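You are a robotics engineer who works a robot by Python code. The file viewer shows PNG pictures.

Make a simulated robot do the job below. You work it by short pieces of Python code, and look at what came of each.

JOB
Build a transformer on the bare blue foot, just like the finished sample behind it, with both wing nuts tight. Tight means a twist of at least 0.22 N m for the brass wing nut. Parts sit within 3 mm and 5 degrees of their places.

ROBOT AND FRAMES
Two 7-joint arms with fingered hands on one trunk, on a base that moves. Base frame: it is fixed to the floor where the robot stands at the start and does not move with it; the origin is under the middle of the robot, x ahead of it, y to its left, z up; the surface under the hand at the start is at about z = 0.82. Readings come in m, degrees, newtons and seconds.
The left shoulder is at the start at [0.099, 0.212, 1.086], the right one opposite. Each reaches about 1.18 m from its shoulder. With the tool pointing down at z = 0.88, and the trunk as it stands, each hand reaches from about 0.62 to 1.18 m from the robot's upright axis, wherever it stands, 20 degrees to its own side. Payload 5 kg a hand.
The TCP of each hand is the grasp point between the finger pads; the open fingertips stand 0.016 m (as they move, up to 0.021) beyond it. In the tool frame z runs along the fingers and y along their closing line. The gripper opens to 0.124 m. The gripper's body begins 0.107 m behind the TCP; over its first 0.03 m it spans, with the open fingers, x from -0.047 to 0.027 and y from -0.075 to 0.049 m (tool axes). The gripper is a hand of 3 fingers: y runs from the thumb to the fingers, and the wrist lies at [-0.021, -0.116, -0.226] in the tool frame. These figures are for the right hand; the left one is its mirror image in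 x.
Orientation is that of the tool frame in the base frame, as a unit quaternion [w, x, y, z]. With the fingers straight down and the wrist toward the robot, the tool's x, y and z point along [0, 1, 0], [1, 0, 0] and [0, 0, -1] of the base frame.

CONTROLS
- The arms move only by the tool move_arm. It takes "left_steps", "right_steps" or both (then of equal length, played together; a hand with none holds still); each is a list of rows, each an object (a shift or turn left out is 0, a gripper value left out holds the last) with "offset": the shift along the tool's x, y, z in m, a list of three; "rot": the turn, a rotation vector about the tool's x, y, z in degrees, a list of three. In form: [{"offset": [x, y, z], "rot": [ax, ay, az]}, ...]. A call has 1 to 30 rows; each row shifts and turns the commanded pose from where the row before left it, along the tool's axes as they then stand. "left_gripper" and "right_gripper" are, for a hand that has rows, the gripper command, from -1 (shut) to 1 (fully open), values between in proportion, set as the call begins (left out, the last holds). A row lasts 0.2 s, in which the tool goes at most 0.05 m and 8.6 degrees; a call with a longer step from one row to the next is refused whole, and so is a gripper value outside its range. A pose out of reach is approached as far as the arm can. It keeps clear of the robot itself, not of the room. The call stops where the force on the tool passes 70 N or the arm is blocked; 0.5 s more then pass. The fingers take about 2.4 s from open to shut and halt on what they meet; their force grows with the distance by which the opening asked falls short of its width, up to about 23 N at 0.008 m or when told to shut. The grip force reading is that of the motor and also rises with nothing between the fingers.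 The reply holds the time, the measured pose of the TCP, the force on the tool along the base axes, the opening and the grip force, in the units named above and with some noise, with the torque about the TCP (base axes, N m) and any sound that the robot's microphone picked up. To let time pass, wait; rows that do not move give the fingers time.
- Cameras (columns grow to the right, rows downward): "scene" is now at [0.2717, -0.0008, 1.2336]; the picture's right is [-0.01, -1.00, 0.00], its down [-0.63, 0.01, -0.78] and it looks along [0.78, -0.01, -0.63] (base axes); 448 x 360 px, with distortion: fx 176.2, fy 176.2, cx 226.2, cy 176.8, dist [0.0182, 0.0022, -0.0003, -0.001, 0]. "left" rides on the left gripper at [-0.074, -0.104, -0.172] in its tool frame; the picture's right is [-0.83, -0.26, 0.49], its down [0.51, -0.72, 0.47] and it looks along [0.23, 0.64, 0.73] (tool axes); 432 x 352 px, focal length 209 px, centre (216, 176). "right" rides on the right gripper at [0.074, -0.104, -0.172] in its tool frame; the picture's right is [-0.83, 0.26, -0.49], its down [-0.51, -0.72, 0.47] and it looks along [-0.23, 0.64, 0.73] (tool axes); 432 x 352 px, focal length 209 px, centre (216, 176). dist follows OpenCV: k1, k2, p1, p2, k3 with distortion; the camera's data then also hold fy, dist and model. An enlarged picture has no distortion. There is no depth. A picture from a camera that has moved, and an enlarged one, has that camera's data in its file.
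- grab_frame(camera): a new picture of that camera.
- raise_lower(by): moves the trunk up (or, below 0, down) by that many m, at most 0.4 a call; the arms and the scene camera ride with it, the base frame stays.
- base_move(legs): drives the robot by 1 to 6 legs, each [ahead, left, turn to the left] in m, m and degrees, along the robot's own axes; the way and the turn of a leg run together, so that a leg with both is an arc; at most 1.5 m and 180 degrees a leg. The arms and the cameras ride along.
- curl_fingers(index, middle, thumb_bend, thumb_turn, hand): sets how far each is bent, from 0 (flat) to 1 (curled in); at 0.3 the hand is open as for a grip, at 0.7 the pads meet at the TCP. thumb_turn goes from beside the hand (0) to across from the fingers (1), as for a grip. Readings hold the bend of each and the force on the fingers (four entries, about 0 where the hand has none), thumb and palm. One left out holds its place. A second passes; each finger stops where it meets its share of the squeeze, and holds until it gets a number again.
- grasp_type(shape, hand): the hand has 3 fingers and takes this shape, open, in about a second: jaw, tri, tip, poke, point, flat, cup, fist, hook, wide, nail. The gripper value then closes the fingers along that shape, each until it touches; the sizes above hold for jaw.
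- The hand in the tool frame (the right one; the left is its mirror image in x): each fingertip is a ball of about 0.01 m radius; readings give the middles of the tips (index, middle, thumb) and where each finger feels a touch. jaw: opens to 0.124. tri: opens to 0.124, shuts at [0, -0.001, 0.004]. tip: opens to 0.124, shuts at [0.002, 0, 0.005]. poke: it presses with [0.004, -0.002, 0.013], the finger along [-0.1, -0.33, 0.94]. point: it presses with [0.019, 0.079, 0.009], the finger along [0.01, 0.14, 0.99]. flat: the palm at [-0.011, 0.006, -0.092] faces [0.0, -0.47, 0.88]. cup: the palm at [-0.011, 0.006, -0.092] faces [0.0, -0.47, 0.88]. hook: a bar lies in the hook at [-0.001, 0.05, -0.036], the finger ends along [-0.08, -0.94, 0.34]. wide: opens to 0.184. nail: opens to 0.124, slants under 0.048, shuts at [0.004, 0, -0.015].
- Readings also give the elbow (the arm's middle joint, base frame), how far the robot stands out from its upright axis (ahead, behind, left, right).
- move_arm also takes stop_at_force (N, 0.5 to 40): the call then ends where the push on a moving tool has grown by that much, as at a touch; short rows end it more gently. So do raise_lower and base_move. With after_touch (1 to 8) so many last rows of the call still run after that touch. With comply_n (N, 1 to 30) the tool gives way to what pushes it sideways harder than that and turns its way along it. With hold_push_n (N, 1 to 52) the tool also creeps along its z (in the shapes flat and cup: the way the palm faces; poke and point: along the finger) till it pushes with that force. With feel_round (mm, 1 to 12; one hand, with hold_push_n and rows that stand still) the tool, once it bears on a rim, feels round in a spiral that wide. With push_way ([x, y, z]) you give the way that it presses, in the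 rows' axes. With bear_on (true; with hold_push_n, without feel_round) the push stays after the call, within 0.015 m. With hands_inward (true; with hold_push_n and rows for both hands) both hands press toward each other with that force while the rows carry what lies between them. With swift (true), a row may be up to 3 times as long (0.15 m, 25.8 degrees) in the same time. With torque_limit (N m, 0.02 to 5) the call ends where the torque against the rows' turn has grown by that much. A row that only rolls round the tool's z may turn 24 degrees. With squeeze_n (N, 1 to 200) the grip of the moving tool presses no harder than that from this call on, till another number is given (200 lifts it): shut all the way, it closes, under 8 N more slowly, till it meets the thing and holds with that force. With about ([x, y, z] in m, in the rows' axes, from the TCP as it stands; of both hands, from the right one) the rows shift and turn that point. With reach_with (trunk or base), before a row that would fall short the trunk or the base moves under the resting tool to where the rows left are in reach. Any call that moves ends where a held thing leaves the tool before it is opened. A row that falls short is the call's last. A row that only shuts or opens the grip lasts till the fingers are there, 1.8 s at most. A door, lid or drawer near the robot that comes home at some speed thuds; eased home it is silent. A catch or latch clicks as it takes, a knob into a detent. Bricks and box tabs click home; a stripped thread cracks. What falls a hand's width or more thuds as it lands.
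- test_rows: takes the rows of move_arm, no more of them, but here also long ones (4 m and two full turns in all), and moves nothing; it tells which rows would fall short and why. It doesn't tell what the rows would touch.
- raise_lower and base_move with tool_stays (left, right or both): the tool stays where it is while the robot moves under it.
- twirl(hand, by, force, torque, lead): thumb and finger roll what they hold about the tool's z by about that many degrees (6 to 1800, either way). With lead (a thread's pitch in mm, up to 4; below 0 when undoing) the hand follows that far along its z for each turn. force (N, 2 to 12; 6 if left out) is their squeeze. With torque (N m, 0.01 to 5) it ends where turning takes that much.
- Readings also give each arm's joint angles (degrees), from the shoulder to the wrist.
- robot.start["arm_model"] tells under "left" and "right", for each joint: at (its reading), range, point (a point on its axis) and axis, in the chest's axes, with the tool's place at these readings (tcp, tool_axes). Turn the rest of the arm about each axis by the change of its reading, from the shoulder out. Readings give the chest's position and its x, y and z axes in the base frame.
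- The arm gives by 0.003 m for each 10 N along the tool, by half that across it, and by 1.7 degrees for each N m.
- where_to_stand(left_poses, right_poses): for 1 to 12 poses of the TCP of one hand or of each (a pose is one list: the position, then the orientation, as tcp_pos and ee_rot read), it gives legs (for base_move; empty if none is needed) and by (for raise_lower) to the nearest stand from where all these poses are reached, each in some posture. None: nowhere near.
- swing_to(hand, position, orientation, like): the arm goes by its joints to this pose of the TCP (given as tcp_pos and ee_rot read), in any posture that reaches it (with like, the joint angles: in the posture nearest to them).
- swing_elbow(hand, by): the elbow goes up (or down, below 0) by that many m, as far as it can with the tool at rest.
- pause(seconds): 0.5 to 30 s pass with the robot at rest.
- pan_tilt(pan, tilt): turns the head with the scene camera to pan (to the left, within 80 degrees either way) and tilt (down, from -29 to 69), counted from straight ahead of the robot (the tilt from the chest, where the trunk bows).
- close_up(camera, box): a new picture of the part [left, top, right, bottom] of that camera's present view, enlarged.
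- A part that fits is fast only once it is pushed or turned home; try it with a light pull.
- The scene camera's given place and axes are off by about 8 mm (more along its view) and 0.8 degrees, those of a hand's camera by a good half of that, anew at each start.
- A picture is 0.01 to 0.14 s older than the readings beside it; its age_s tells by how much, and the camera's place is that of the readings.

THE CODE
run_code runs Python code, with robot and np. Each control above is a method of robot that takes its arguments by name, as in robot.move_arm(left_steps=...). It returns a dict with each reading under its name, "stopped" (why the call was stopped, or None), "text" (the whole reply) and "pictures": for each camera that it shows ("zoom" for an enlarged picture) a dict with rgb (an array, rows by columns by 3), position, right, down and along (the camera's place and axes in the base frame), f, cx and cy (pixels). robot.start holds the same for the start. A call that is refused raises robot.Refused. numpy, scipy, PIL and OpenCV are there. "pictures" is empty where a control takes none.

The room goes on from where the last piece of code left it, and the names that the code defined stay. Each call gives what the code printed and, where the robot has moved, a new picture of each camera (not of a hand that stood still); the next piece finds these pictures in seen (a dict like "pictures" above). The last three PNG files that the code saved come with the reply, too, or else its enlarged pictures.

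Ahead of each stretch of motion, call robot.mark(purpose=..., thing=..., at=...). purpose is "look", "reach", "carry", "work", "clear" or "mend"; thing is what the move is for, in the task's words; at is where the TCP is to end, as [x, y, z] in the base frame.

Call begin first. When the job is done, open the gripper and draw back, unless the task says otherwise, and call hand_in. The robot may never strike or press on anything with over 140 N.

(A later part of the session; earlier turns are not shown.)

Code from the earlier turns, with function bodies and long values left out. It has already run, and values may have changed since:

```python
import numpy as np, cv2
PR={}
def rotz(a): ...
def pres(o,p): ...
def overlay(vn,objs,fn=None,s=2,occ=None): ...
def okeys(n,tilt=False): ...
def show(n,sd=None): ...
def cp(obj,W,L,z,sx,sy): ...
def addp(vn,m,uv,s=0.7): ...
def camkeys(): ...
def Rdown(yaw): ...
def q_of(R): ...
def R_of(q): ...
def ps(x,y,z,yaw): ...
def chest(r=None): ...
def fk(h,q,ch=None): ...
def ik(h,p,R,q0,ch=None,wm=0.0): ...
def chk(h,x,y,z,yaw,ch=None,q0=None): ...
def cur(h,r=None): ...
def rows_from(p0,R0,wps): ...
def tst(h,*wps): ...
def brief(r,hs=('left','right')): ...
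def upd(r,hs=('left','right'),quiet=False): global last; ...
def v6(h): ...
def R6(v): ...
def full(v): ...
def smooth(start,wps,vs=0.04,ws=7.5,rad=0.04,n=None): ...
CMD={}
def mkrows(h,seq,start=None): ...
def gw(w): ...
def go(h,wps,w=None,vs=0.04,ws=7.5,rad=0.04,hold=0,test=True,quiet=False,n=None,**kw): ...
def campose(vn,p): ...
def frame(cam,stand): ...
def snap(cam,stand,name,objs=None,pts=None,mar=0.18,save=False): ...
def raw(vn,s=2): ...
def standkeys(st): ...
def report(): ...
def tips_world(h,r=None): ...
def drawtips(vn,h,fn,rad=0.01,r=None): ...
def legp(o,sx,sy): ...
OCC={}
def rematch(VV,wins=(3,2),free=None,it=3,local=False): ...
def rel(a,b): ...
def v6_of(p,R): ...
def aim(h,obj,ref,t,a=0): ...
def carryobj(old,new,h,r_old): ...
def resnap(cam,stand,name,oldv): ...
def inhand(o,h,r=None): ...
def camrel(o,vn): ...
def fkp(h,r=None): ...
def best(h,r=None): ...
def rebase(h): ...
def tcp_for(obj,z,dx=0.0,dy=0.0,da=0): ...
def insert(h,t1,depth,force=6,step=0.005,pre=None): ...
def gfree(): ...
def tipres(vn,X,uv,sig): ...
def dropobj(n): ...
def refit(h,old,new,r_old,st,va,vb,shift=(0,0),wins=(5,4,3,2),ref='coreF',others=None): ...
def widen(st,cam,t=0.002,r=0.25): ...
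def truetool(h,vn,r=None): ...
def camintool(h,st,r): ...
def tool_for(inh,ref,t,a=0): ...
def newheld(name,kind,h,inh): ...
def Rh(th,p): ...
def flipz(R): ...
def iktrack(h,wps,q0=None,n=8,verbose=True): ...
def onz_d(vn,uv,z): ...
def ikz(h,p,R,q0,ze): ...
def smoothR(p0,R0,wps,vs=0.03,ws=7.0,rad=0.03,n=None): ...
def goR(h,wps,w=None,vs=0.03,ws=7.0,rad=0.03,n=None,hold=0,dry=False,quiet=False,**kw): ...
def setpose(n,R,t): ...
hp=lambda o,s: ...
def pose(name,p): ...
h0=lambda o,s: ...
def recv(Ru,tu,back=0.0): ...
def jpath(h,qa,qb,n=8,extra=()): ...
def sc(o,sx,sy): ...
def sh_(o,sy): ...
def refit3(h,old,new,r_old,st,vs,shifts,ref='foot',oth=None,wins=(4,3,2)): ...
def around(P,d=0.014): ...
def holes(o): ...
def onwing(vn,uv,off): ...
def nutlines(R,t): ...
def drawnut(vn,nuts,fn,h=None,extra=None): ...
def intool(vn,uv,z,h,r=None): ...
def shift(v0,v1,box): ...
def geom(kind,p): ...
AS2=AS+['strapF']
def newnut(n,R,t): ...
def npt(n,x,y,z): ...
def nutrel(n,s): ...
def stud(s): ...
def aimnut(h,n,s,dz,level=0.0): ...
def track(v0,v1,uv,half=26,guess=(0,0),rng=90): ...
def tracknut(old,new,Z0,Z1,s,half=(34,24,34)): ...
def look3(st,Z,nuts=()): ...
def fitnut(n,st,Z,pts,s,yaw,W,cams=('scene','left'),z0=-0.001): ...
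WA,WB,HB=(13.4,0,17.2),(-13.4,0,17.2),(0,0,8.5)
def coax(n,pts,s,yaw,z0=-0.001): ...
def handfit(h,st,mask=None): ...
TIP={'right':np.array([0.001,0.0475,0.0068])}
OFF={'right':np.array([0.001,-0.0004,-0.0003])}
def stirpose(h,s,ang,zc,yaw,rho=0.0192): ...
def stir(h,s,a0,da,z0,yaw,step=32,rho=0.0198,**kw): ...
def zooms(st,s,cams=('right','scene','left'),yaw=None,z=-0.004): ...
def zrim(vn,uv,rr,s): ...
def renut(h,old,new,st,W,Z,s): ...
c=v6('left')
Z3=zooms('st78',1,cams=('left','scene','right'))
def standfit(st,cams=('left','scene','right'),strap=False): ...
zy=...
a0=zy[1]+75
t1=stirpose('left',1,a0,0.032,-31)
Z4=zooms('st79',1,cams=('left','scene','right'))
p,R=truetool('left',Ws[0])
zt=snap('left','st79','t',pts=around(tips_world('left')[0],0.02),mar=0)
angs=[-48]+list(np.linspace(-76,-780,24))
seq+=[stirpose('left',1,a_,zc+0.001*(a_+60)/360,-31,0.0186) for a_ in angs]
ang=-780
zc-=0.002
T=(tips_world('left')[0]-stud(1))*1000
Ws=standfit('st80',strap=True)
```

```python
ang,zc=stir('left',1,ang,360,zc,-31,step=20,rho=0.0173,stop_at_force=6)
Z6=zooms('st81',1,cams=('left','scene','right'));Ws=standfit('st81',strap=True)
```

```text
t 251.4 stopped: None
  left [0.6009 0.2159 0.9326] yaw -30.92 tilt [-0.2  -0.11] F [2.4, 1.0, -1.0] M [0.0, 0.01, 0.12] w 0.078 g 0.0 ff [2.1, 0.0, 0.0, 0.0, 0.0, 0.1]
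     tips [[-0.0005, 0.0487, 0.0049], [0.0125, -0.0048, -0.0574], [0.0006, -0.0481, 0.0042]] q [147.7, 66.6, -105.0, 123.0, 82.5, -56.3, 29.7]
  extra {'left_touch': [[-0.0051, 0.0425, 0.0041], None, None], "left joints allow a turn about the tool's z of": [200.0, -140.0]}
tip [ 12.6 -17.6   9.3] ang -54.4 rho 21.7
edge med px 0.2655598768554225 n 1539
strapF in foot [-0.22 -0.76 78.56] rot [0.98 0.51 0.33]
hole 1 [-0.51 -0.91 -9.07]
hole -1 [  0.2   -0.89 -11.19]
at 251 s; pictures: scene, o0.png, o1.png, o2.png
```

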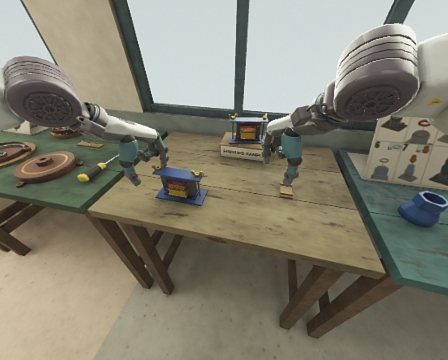

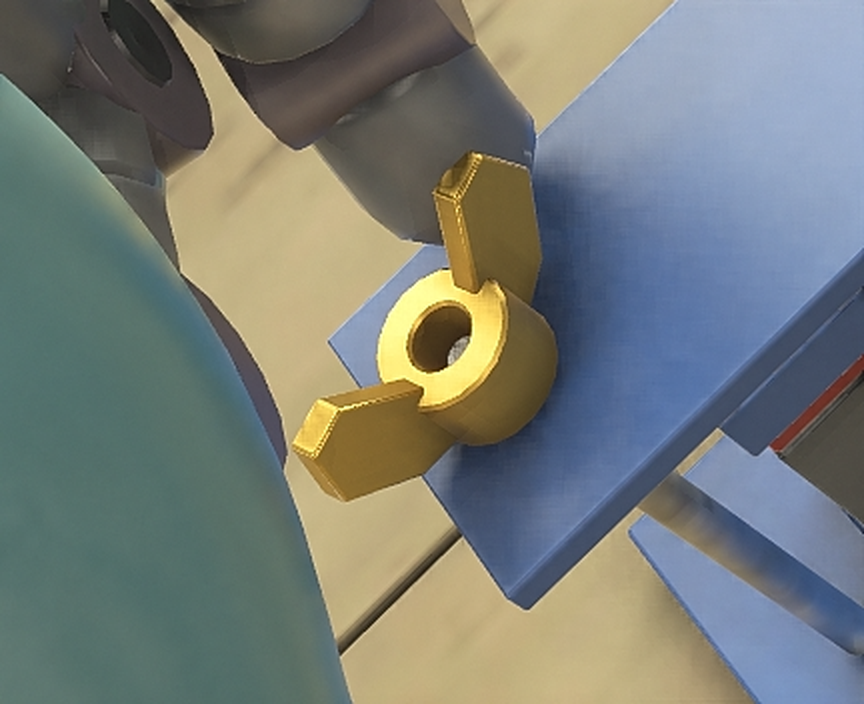

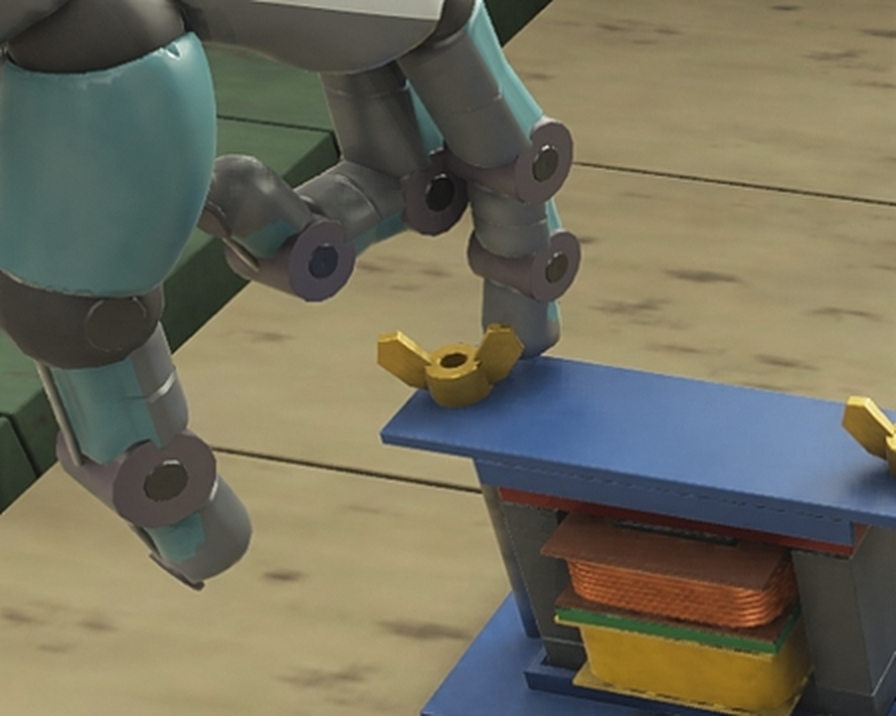

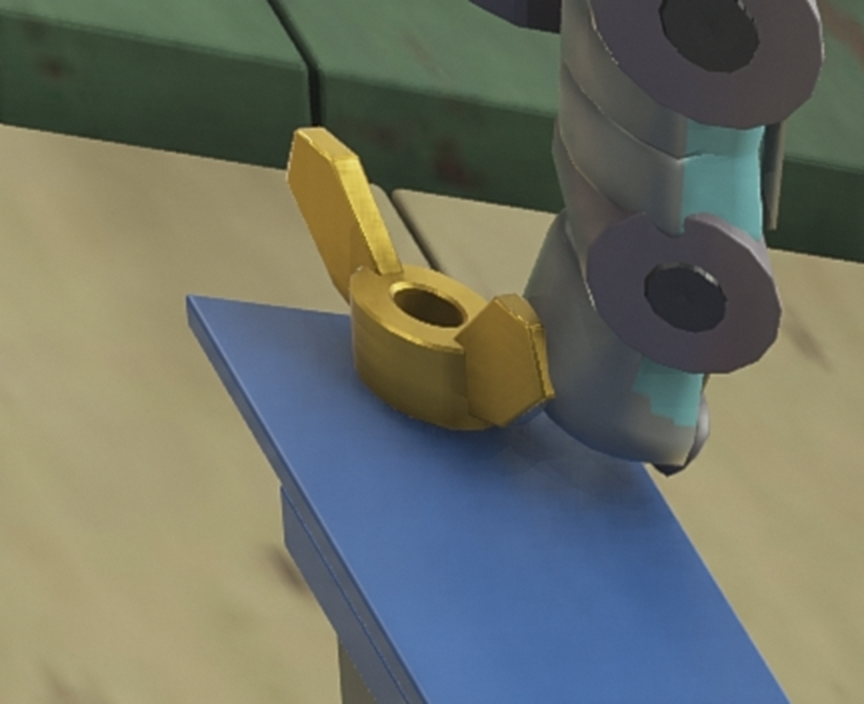

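```python
ang,zc=stir('left',1,ang,500,zc+0.0004,-31,step=20,rho=0.0173,stop_at_force=6)
Z6=zooms('st82',1,cams=('left','scene','right'));Ws=standfit('st82',strap=True)
```

```text
t 257.9 stopped: None
  left [0.5735 0.2376 0.9301] yaw -31.43 tilt [-0.3  -0.17] F [-1.3, -1.5, 0.3] M [0.01, -0.04, -0.11] w 0.0739 g 0.0 ff [2.5, 0.0, 0.0, 0.0, 0.0, 0.1]
     tips [[-0.0001, 0.0429, 0.0053], [0.0125, -0.0048, -0.0574], [0.0006, -0.0481, 0.0042]] q [148.9, 71.0, -105.5, 126.2, 83.5, -56.9, 27.6]
  extra {'left_touch': [[0.0068, 0.0503, 0.0011], None, None], "left joints allow a turn about the tool's z of": [200.0, -140.0]}
tip [-19.8   7.    6.4] ang 160.4 rho 21.0
edge med px 0.28572006192483945 n 1541
strapF in foot [-0.39 -1.08 77.98] rot [0.02 0.36 0.15]
hole 1 [ -0.5   -1.08 -10.68]
hole -1 [ -0.18  -1.08 -10.73]
at 258 s; pictures: scene, left, o0.png, o1.png, o2.png
```

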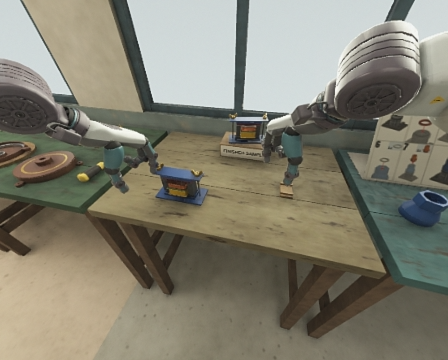

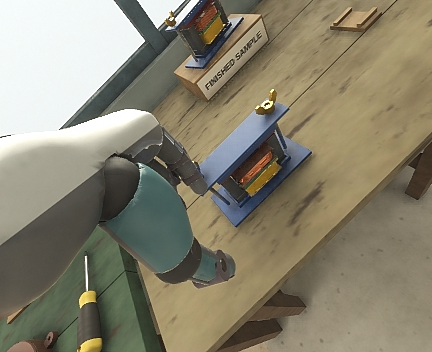

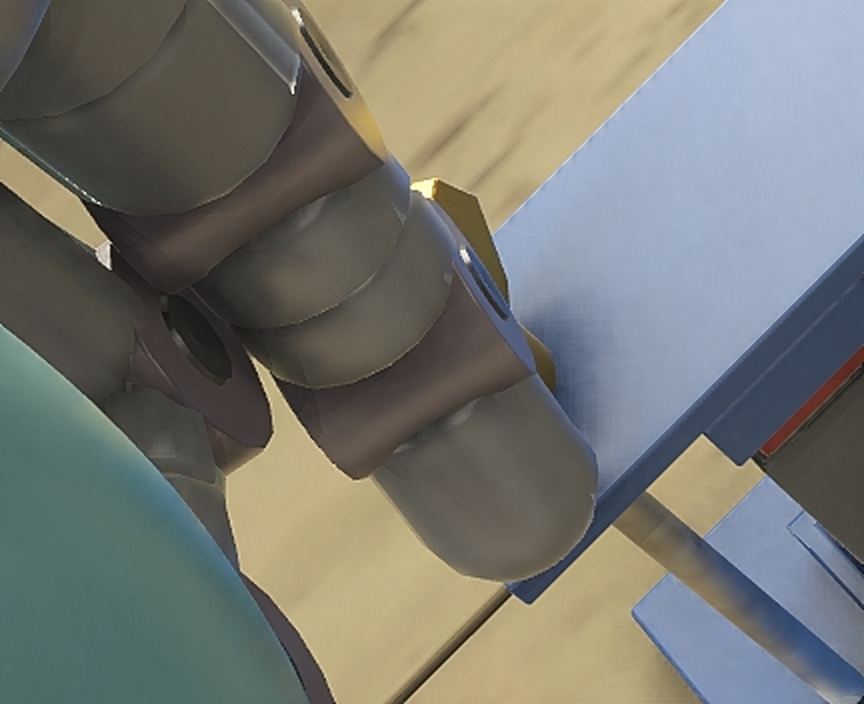

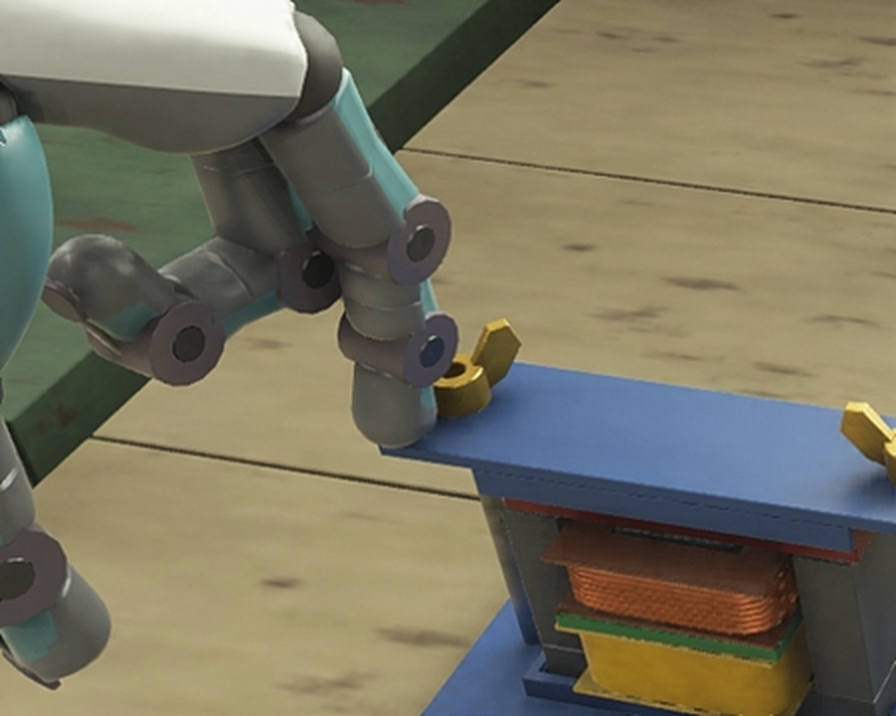

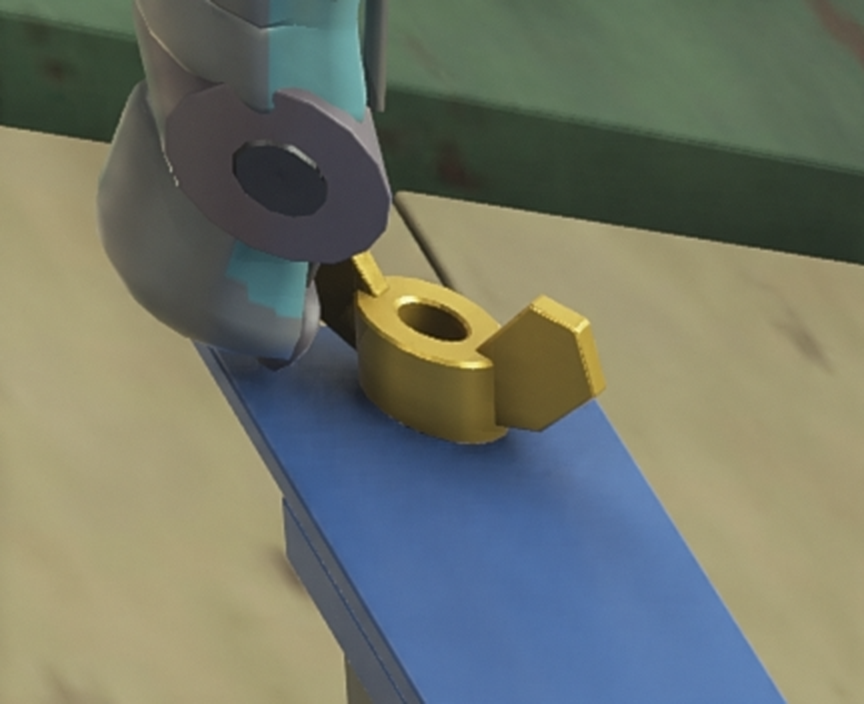

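```python
zr=snap('right','st82','nr',pts=around(stud(-1)+[0,0,0.002],0.014),mar=0)
zl=snap('left','st82','nr',pts=around(stud(-1)+[0,0,0.002],0.014),mar=0)
zs=snap('scene','st82','nr',pts=around(stud(-1)+[0,0,0.002],0.014),mar=0)
for i,v in enumerate((zr,zl,zs)): drawnut(v,[(rotz(-95),stud(-1)-[0,0,0.0056])],f'o{i}')
print('left nut bottom',[zrim(Z6[2],u,0.0073,1) for u in [(400,425),(440,440),(470,443),(495,440)]])
print('left nut top',[zrim(Z6[2],u,0.0073,1) for u in [(400,350),(440,365),(470,368)]])
print('earlier bottom',[zrim(Z3[2],u,0.0073,1) for u in [(390,383),(420,398),(445,404)]])
```

```text
left nut bottom [-6.13, -5.83, -5.53, -5.43]
left nut top [3.18, 3.41, 3.71]
earlier bottom [-2.06, -2.04, -1.83]
at 258 s; pictures: o0.png, o1.png, o2.png
```

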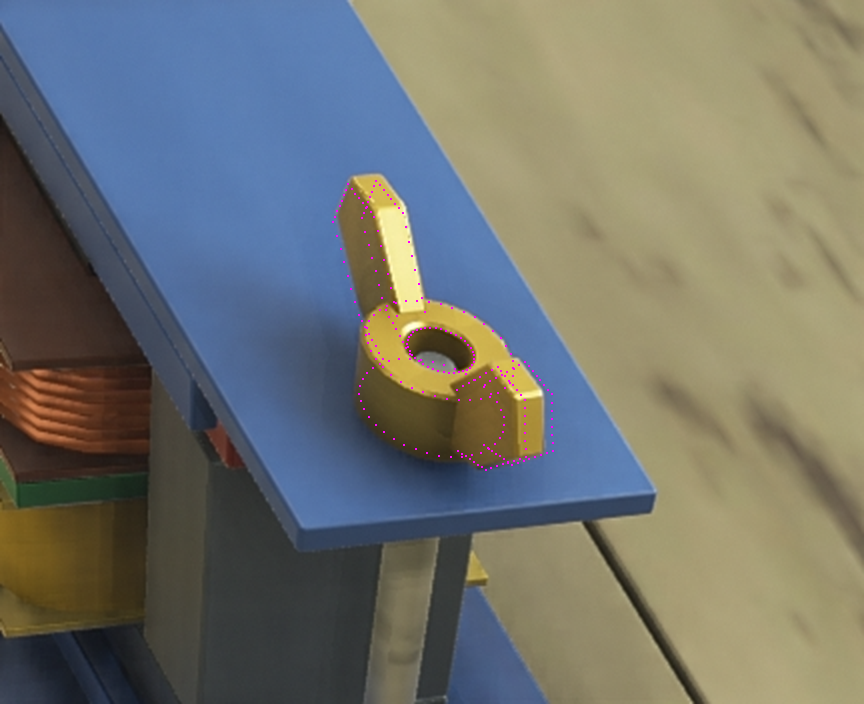

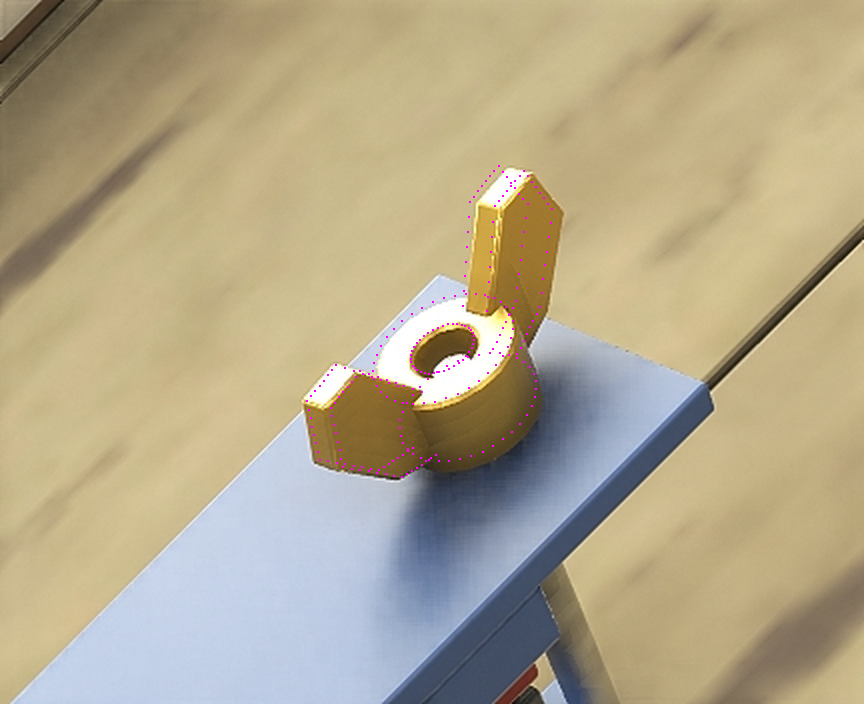

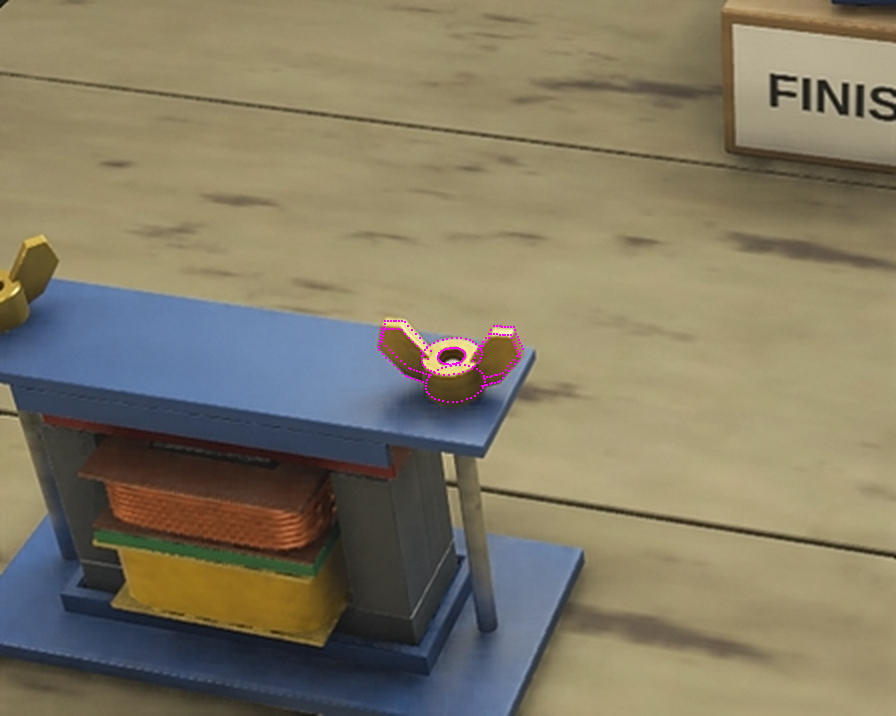

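```python
ang0=ang
ang,zc=stir('left',1,ang,600,zc+0.0008,-31,step=20,rho=0.0173,stop_at_force=5)
Z6=zooms('st83',1,cams=('left','scene','right'));Ws=standfit('st83',strap=True)
```

```text
t 261.6 stopped: stopped in row 11 (left hand): the force on the tool changed by as much as was asked; the commanded pose now lies on the row's line, as far along as the tool got
  left [0.6069 0.225  0.9318] yaw -31.08 tilt [-0.1  -0.06] F [0.4, 0.2, 0.3] M [0.0, -0.02, 0.04] w 0.0756 g 0.1 ff [0.3, 0.0, 0.1, 0.1, 0.1, 0.0]
     tips [[-0.0009, 0.0483, 0.0047], [0.0125, -0.0048, -0.0574], [0.0006, -0.0481, 0.0042]] q [148.0, 66.9, -105.4, 122.1, 83.5, -56.0, 28.0]
  extra {"left joints allow a turn about the tool's z of": [190.0, -140.0], 'stopped in row 11 (left hand)': "the force on the tool changed by as much as was asked; the commanded pose now lies on the row's line, as far along as the tool got"}
tip [18.  -8.8  8.8] ang -26.0 rho 20.0
edge med px 0.2869538463886056 n 1509
strapF in foot [-0.52 -0.9  78.05] rot [0.11 0.45 0.13]
hole 1 [ -0.59  -0.92 -10.52]
hole -1 [ -0.32  -0.92 -10.76]
at 262 s; pictures: scene, left, o0.png, o1.png, o2.png
```

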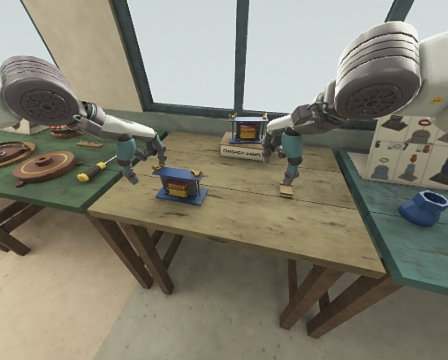

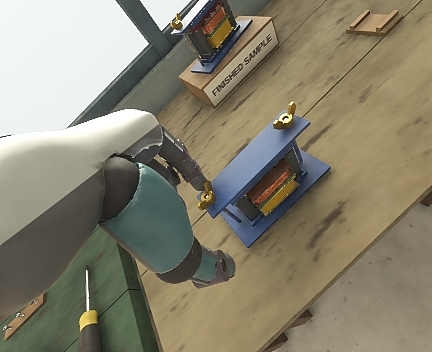

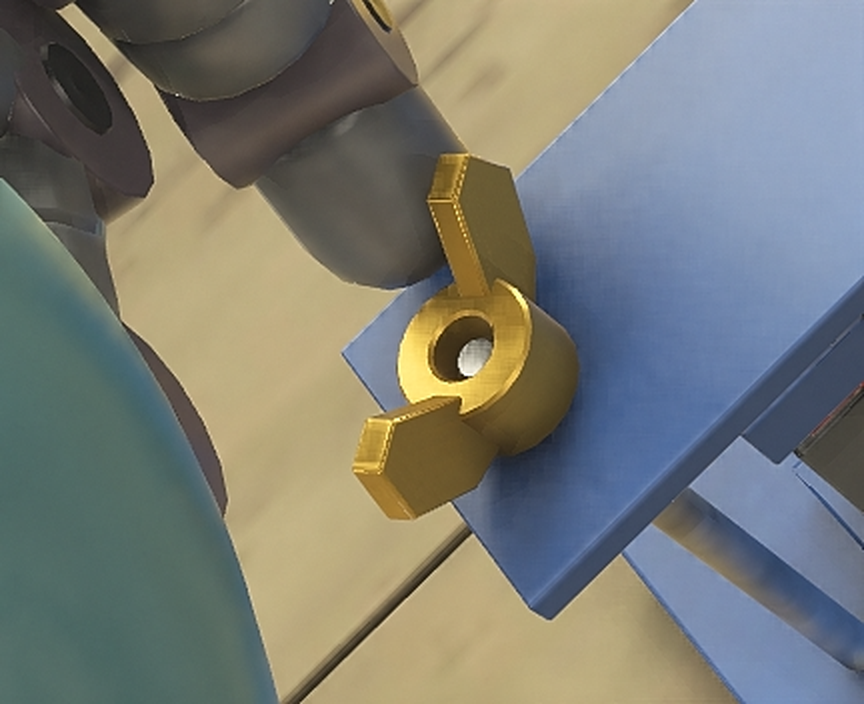

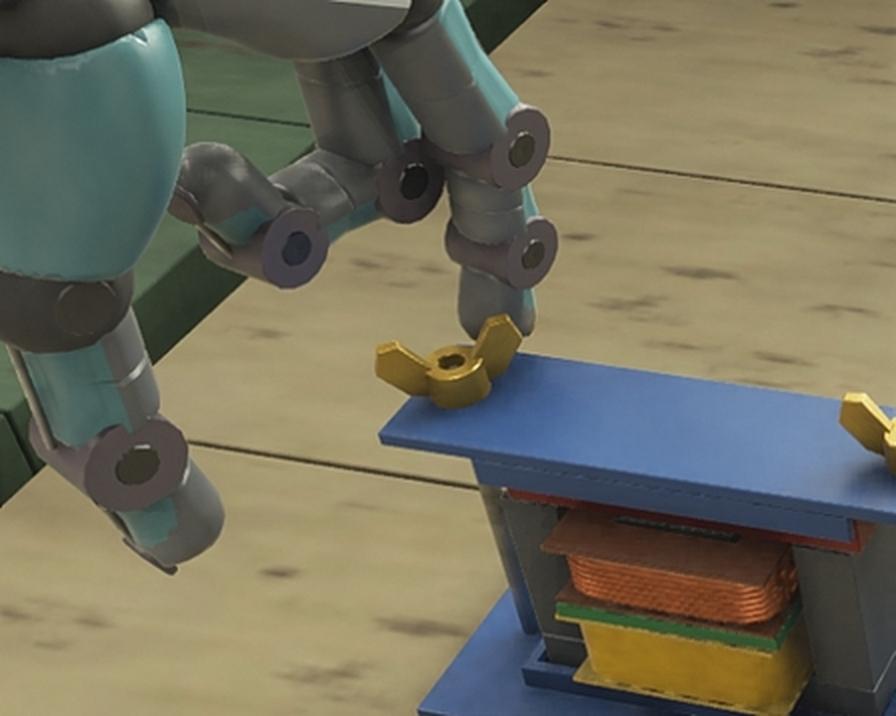

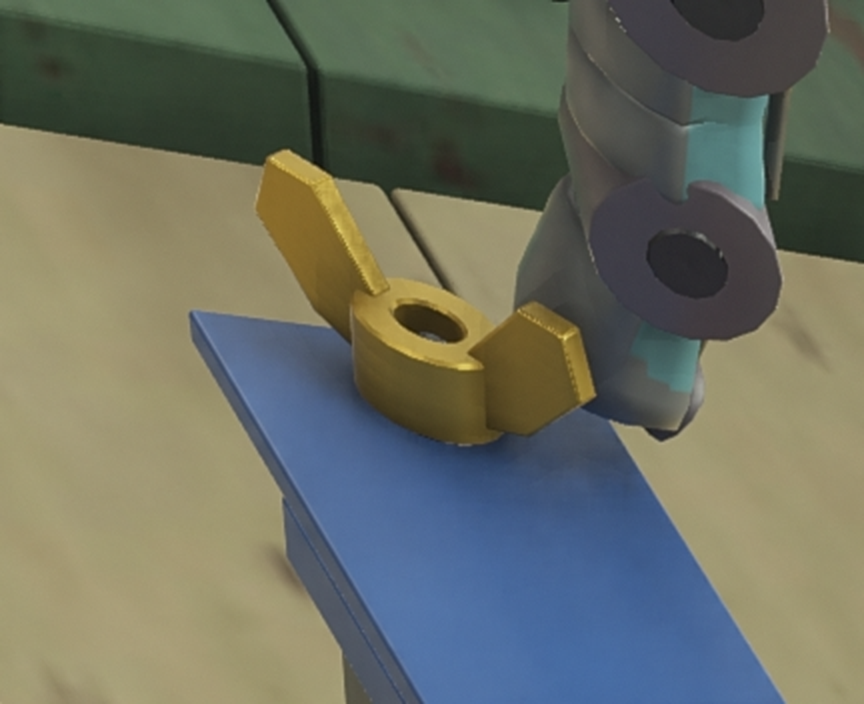

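```python
ang=-28;zc=0.0075
ang,zc=stir('left',1,ang,480,zc,-31,step=20,rho=0.0173,stop_at_force=5)
Z6=zooms('st84',1,cams=('left','scene','right'));Ws=standfit('st84',strap=True)
```

```text
t 262.8 stopped: stopped in row 2 (left hand): the force on the tool changed by as much as was asked; the commanded pose now lies on the row's line, as far along as the tool got
  left [0.604  0.2202 0.9323] yaw -30.77 tilt [-0.2  -0.11] F [1.8, 0.9, 0.9] M [-0.01, -0.04, 0.07] w 0.0769 g 0.0 ff [1.4, 0.0, 0.1, 0.0, 0.0, 0.1]
     tips [[-0.0007, 0.0475, 0.0047], [0.0125, -0.0048, -0.0574], [0.0006, -0.0481, 0.0042]] q [147.8, 66.7, -104.9, 122.5, 83.1, -56.3, 28.8]
  extra {'left_touch': [[-0.0057, 0.0424, 0.0049], None, None], "left joints allow a turn about the tool's z of": [200.0, -140.0], 'stopped in row 2 (left hand)': "the force on the tool changed by as much as was asked; the commanded pose now lies on the row's line, as far along as the tool got"}
tip [ 14.7 -12.8   9.2] ang -41.1 rho 19.4
edge med px 0.28734179979682783 n 1516
strapF in foot [-0.44 -0.86 78.03] rot [0.07 0.42 0.09]
hole 1 [ -0.48  -0.87 -10.58]
hole -1 [ -0.29  -0.87 -10.73]
at 263 s; pictures: scene, left, o0.png, o1.png, o2.png
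```

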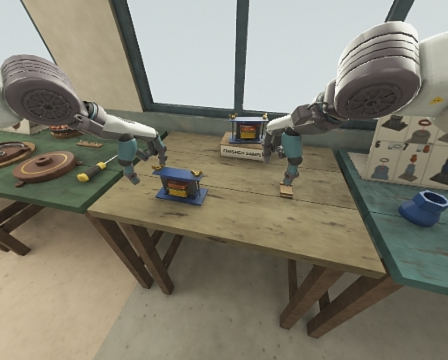

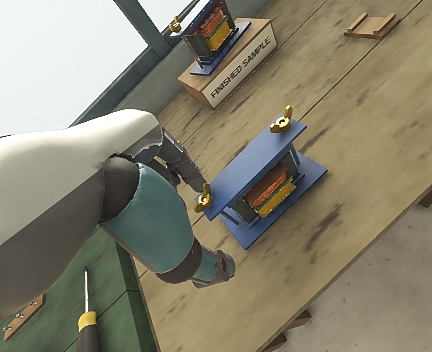

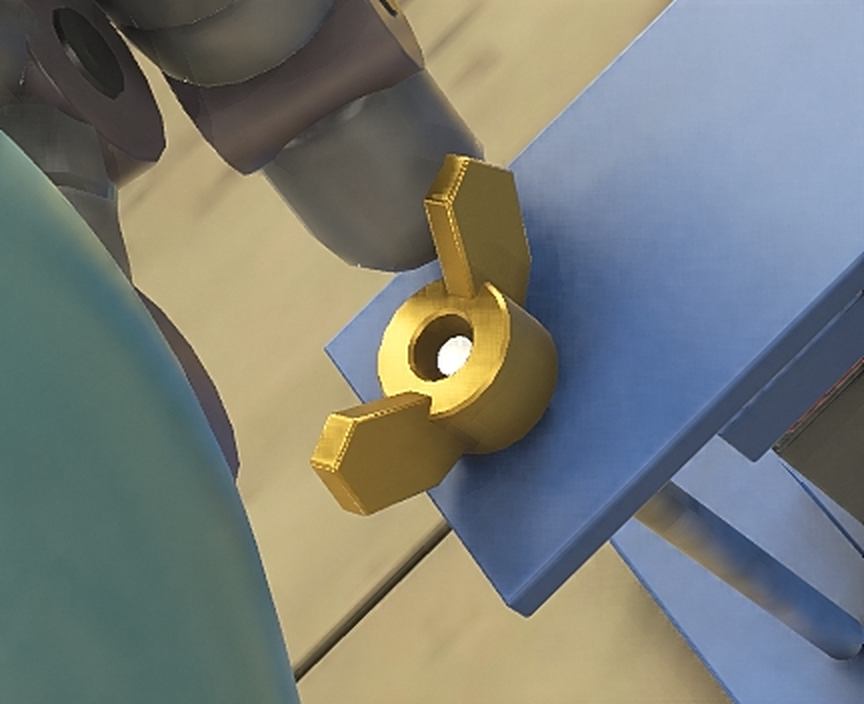

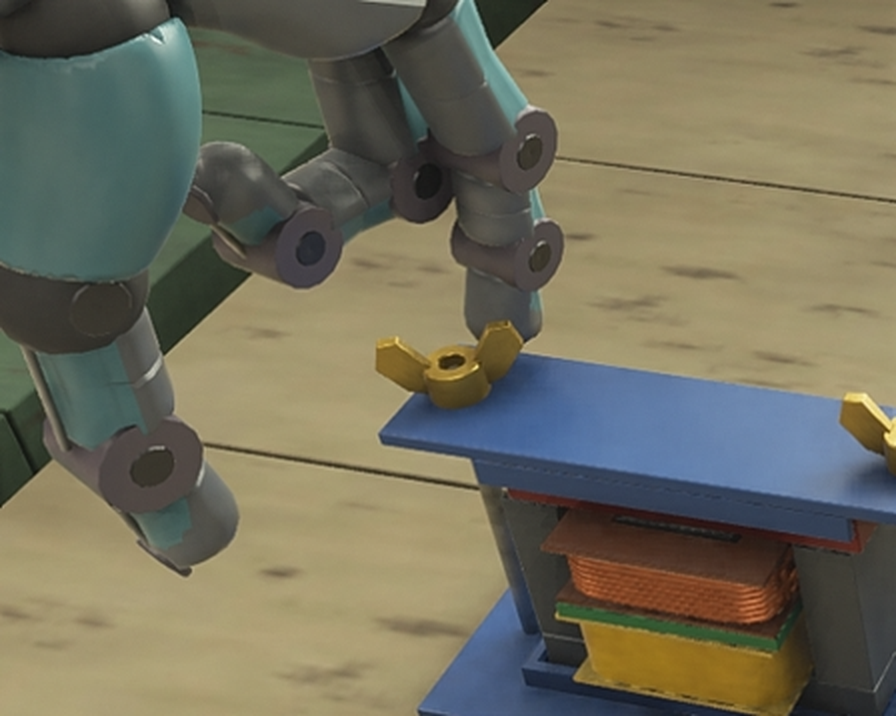

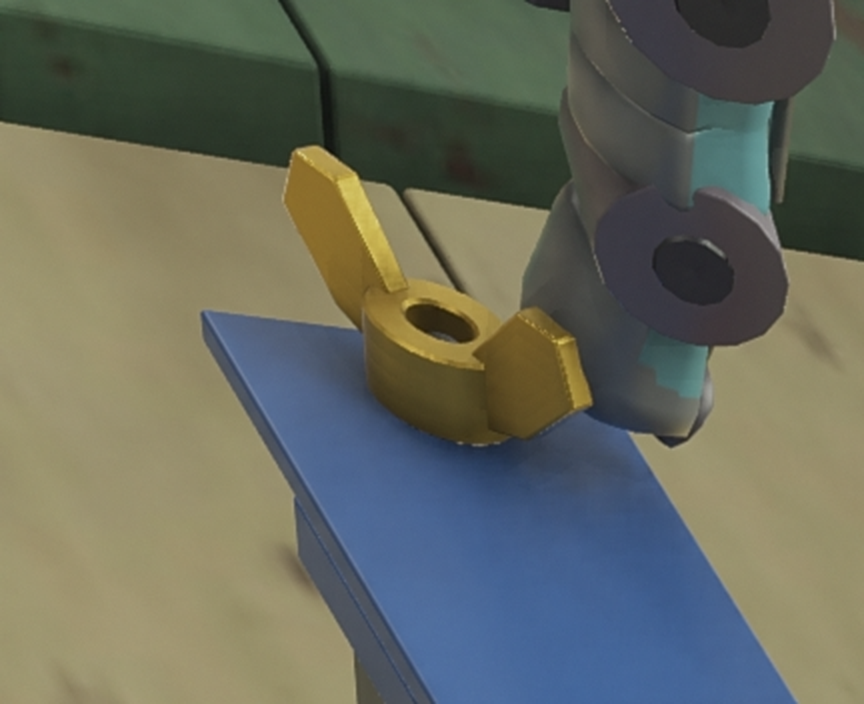

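```python
zy=coax('n84',{Z6[0]:[(WA,(447,180)),(WB,(331,445)),(HB,(441,347))],Z6[2]:[(WB,(322,164)),(WA,(549,326)),(HB,(440,321))]},1,-82,-0.0055)
yawp=-10
g=stud(1)-Rdown(yawp)@np.array([-0.0043,-0.0025,0])-[0.0008,0.0005,0]
robot.mark(purpose='reach',thing='wing nut',at=[float(g[0]),float(g[1]),0.907])
r=go('left',[(g[0]-0.012,g[1]+0.008,0.935,-18),(g[0],g[1],0.932,yawp)],w=0.032,n=5,hold=1,rad=0.01)
Z7=zooms('st85',1,cams=('left','scene','right'));Ws=standfit('st85');p,R=truetool('left',Ws[0]);print('true-cmd',np.round((p-CMD['left'][:3])*1000,1),'stud in tool',np.round(R.T@(stud(1)-p)*1000,1))
```

```text
n84 z -5.28 yaw -72.8 res [-4.2 -4.   1.5 -6.8 -2.4 -5.9  8.7  4.7  3.4  2.7  4.9  3.1]
t 264.4 stopped: None
  left [0.6324 0.212  0.9299] yaw -10.23 tilt [ 0.31 -0.19] F [0.1, -0.5, -0.3] M [0.0, -0.02, 0.01] w 0.0562 g 0.0 ff [0.0, 0.0, 0.0, 0.0, 0.1, 0.1]
     tips [[-0.0011, 0.0387, -0.0058], [0.0123, -0.0043, -0.057], [-0.0028, -0.0275, -0.0163]] q [147.7, 61.6, -105.7, 122.7, 69.7, -64.3, 57.0]
  extra {"left joints allow a turn about the tool's z of": [210.0, -140.0]}
  cmd-meas mm [-0.2 -0.6  2.1] [0.23 0.19 0.31]
edge med px 0.2898762783461964 n 1481
true-cmd [-1.2  0.7 -1.8] stud in tool [-4.1 -0.5 11.9]
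at 265 s; pictures: scene, left, o0.png, o1.png, o2.png
```

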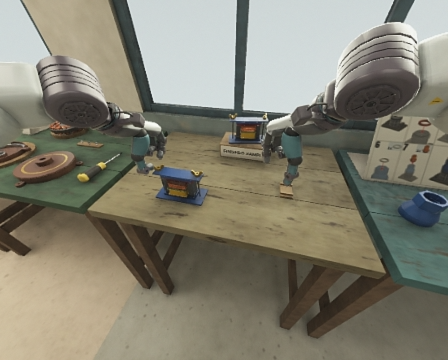

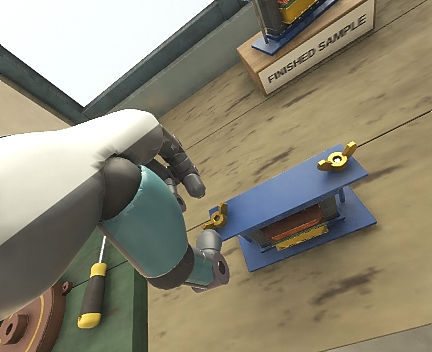

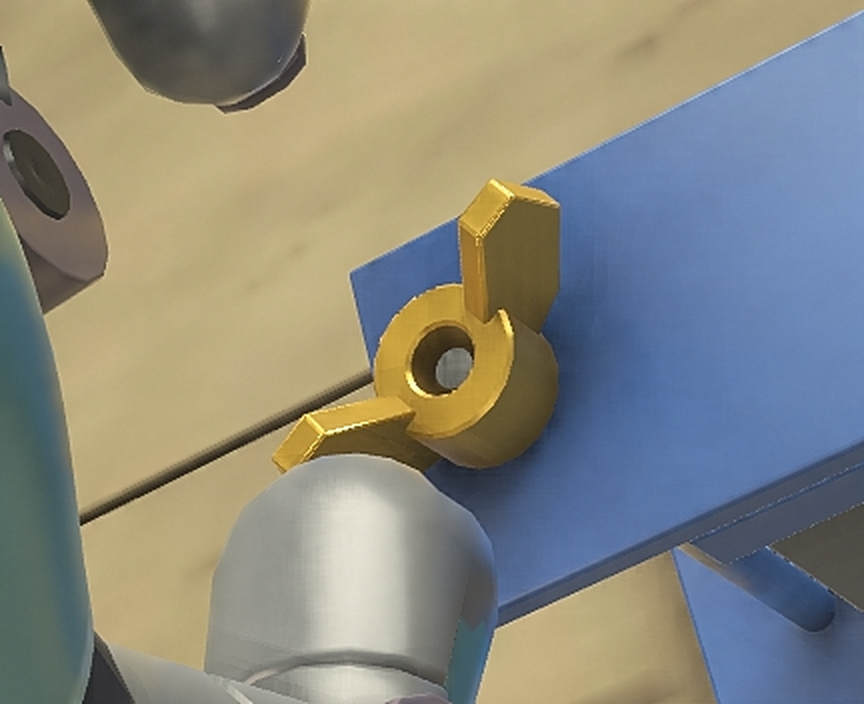

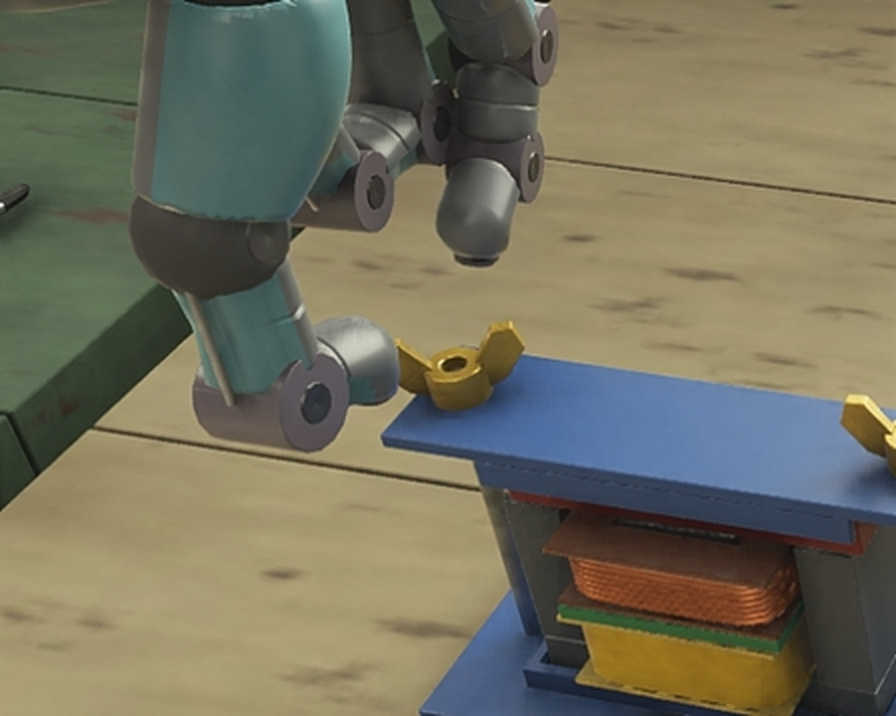

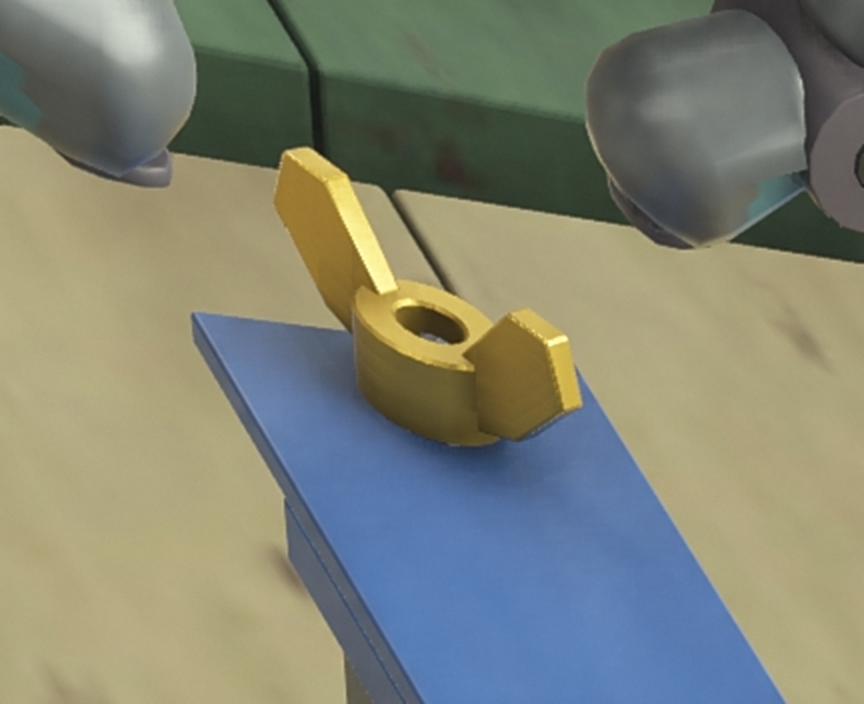

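```python
t1=CMD['left'].copy();t1[:2]+=Rdown(yawp)[:2,1]*0.0012;t1[2]-=0.006
r=insert('left',t1,0.0165,force=3,step=0.0045)
Z8=zooms('st86',1,cams=('left','scene','right'));Ws=standfit('st86');p,R=truetool('left',Ws[0]);print('true-cmd',np.round((p-CMD['left'][:3])*1000,1),'stud in tool',np.round(R.T@(stud(1)-p)*1000,1))
```

```text
t 266.6 stopped: None
  left [0.6328 0.2122 0.9072] yaw -10.23 tilt [ 0.31 -0.19] F [0.2, 0.3, -0.2] M [0.0, 0.01, 0.0] w 0.0318 g 0.0 ff [0.0, 0.1, 0.1, 0.0, 0.1, 0.0]
     tips [[-0.0037, 0.0259, -0.0155], [0.0123, -0.0043, -0.057], [-0.0033, -0.026, -0.0155]] q [145.5, 61.7, -106.1, 123.1, 66.9, -63.2, 58.2]
  extra {"left joints allow a turn about the tool's z of": [210.0, -120.0]}
fk [0.6334 0.2128 0.9075] best [0.6332 0.212  0.9075]
edge med px 0.3191432211919152 n 1480
true-cmd [-0.3  1.6 -3.2] stud in tool [ -5.3  -2.3 -12. ]
at 267 s; pictures: scene, left, o0.png, o1.png, o2.png
```

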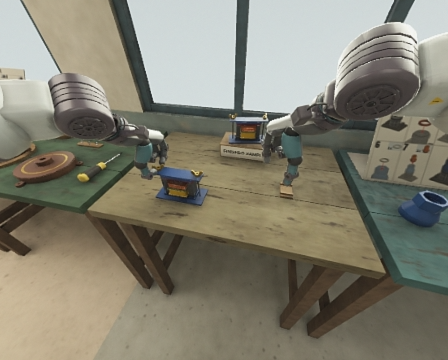

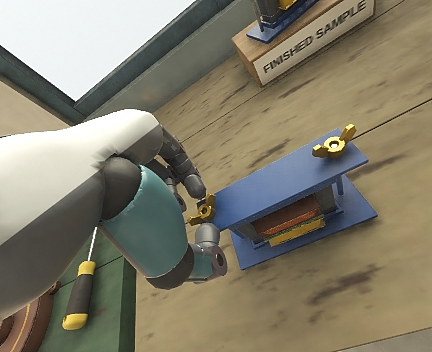

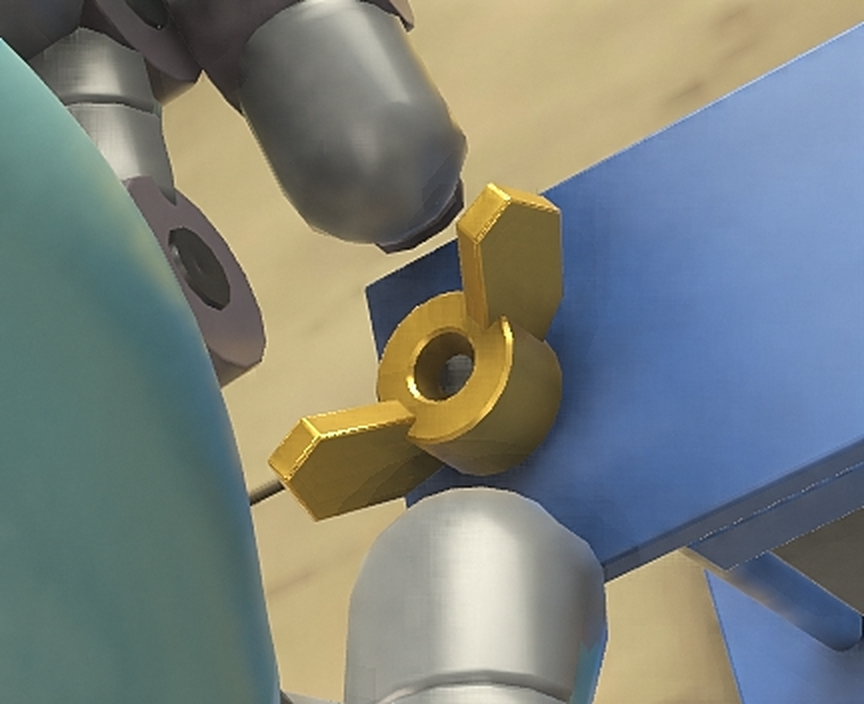

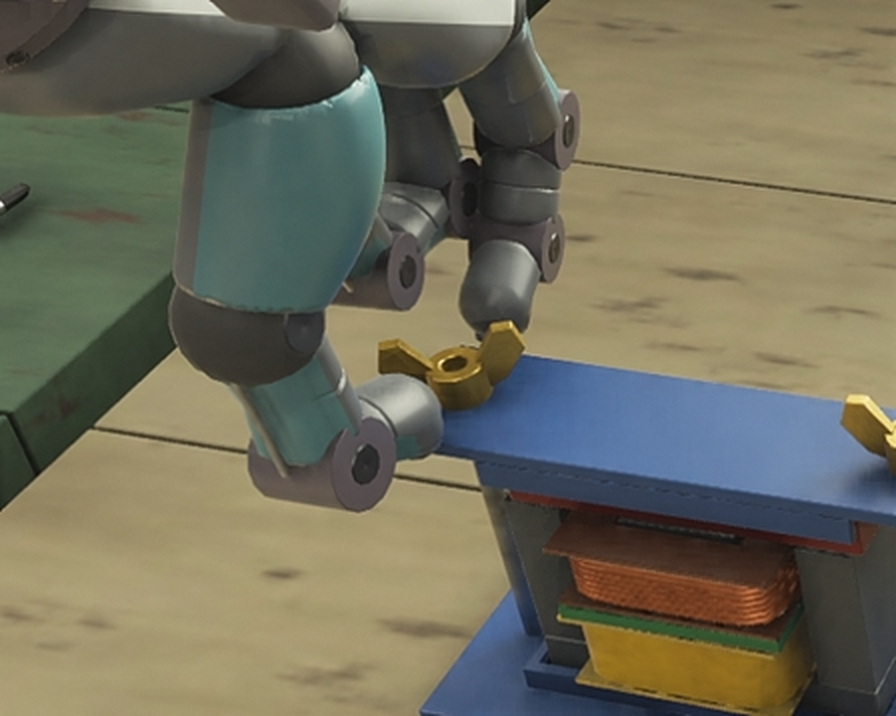

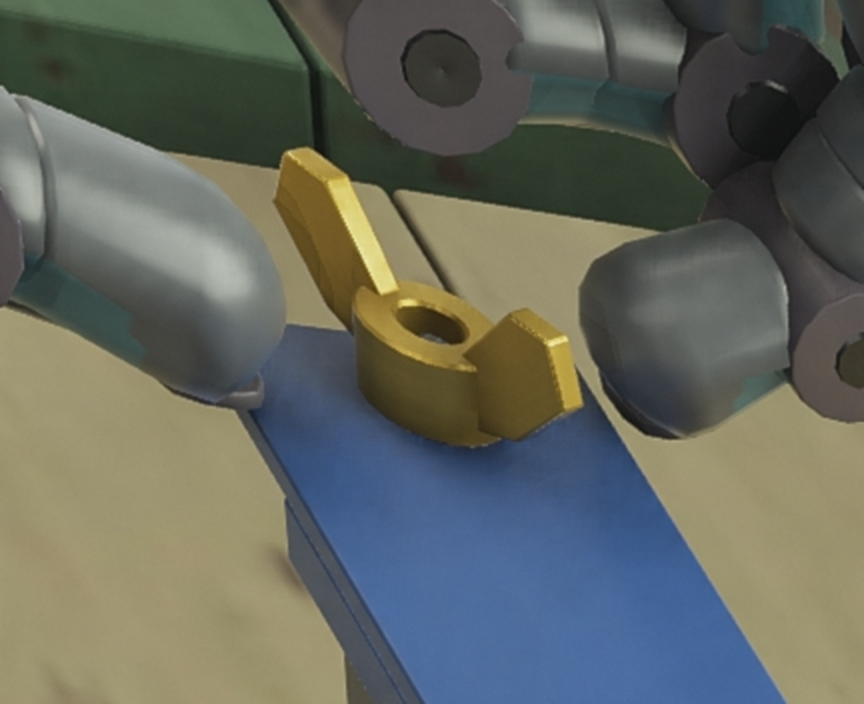

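```python
robot.mark(purpose='work',thing='wing nut',at=[float(x) for x in cur('left')[0]])
Z0={'offset':[0,0,0],'rot':[0,0,0]}
r=upd(robot.move_arm(left_steps=[{'offset':[-0.0008,0,-0.0015],'rot':[0,0,0]}]+[Z0]*5,left_gripper=-1,squeeze_n=20),('left',))
Z8=zooms('st87',1,cams=('left','scene','right'))
```

```text
t 268.2 stopped: None
  left [0.6336 0.2108 0.9079] yaw -10.23 tilt [ 0.31 -0.19] F [2.6, -0.7, -0.3] M [0.0, -0.01, 0.0] w 0.0087 g 19.8 ff [14.8, 0.0, 0.0, 0.0, 12.2, 0.0]
     tips [[-0.006, 0.0124, -0.0151], [0.0138, -0.0054, -0.0593], [-0.003, -0.0171, -0.0171]] q [145.5, 61.5, -106.0, 123.0, 67.0, -63.3, 58.3]
  extra {'left_mean force': [0.48, -0.03, 0.12], 'left_touch': [[-0.0044, 0.0052, -0.0099], None, [-0.0049, -0.0102, -0.0118]], 'right_mean force': [0.06, 0.0, -0.21], "left joints allow a turn about the tool's z of": [210.0, -120.0]}
at 268 s; pictures: scene, left, o0.png, o1.png, o2.png
```

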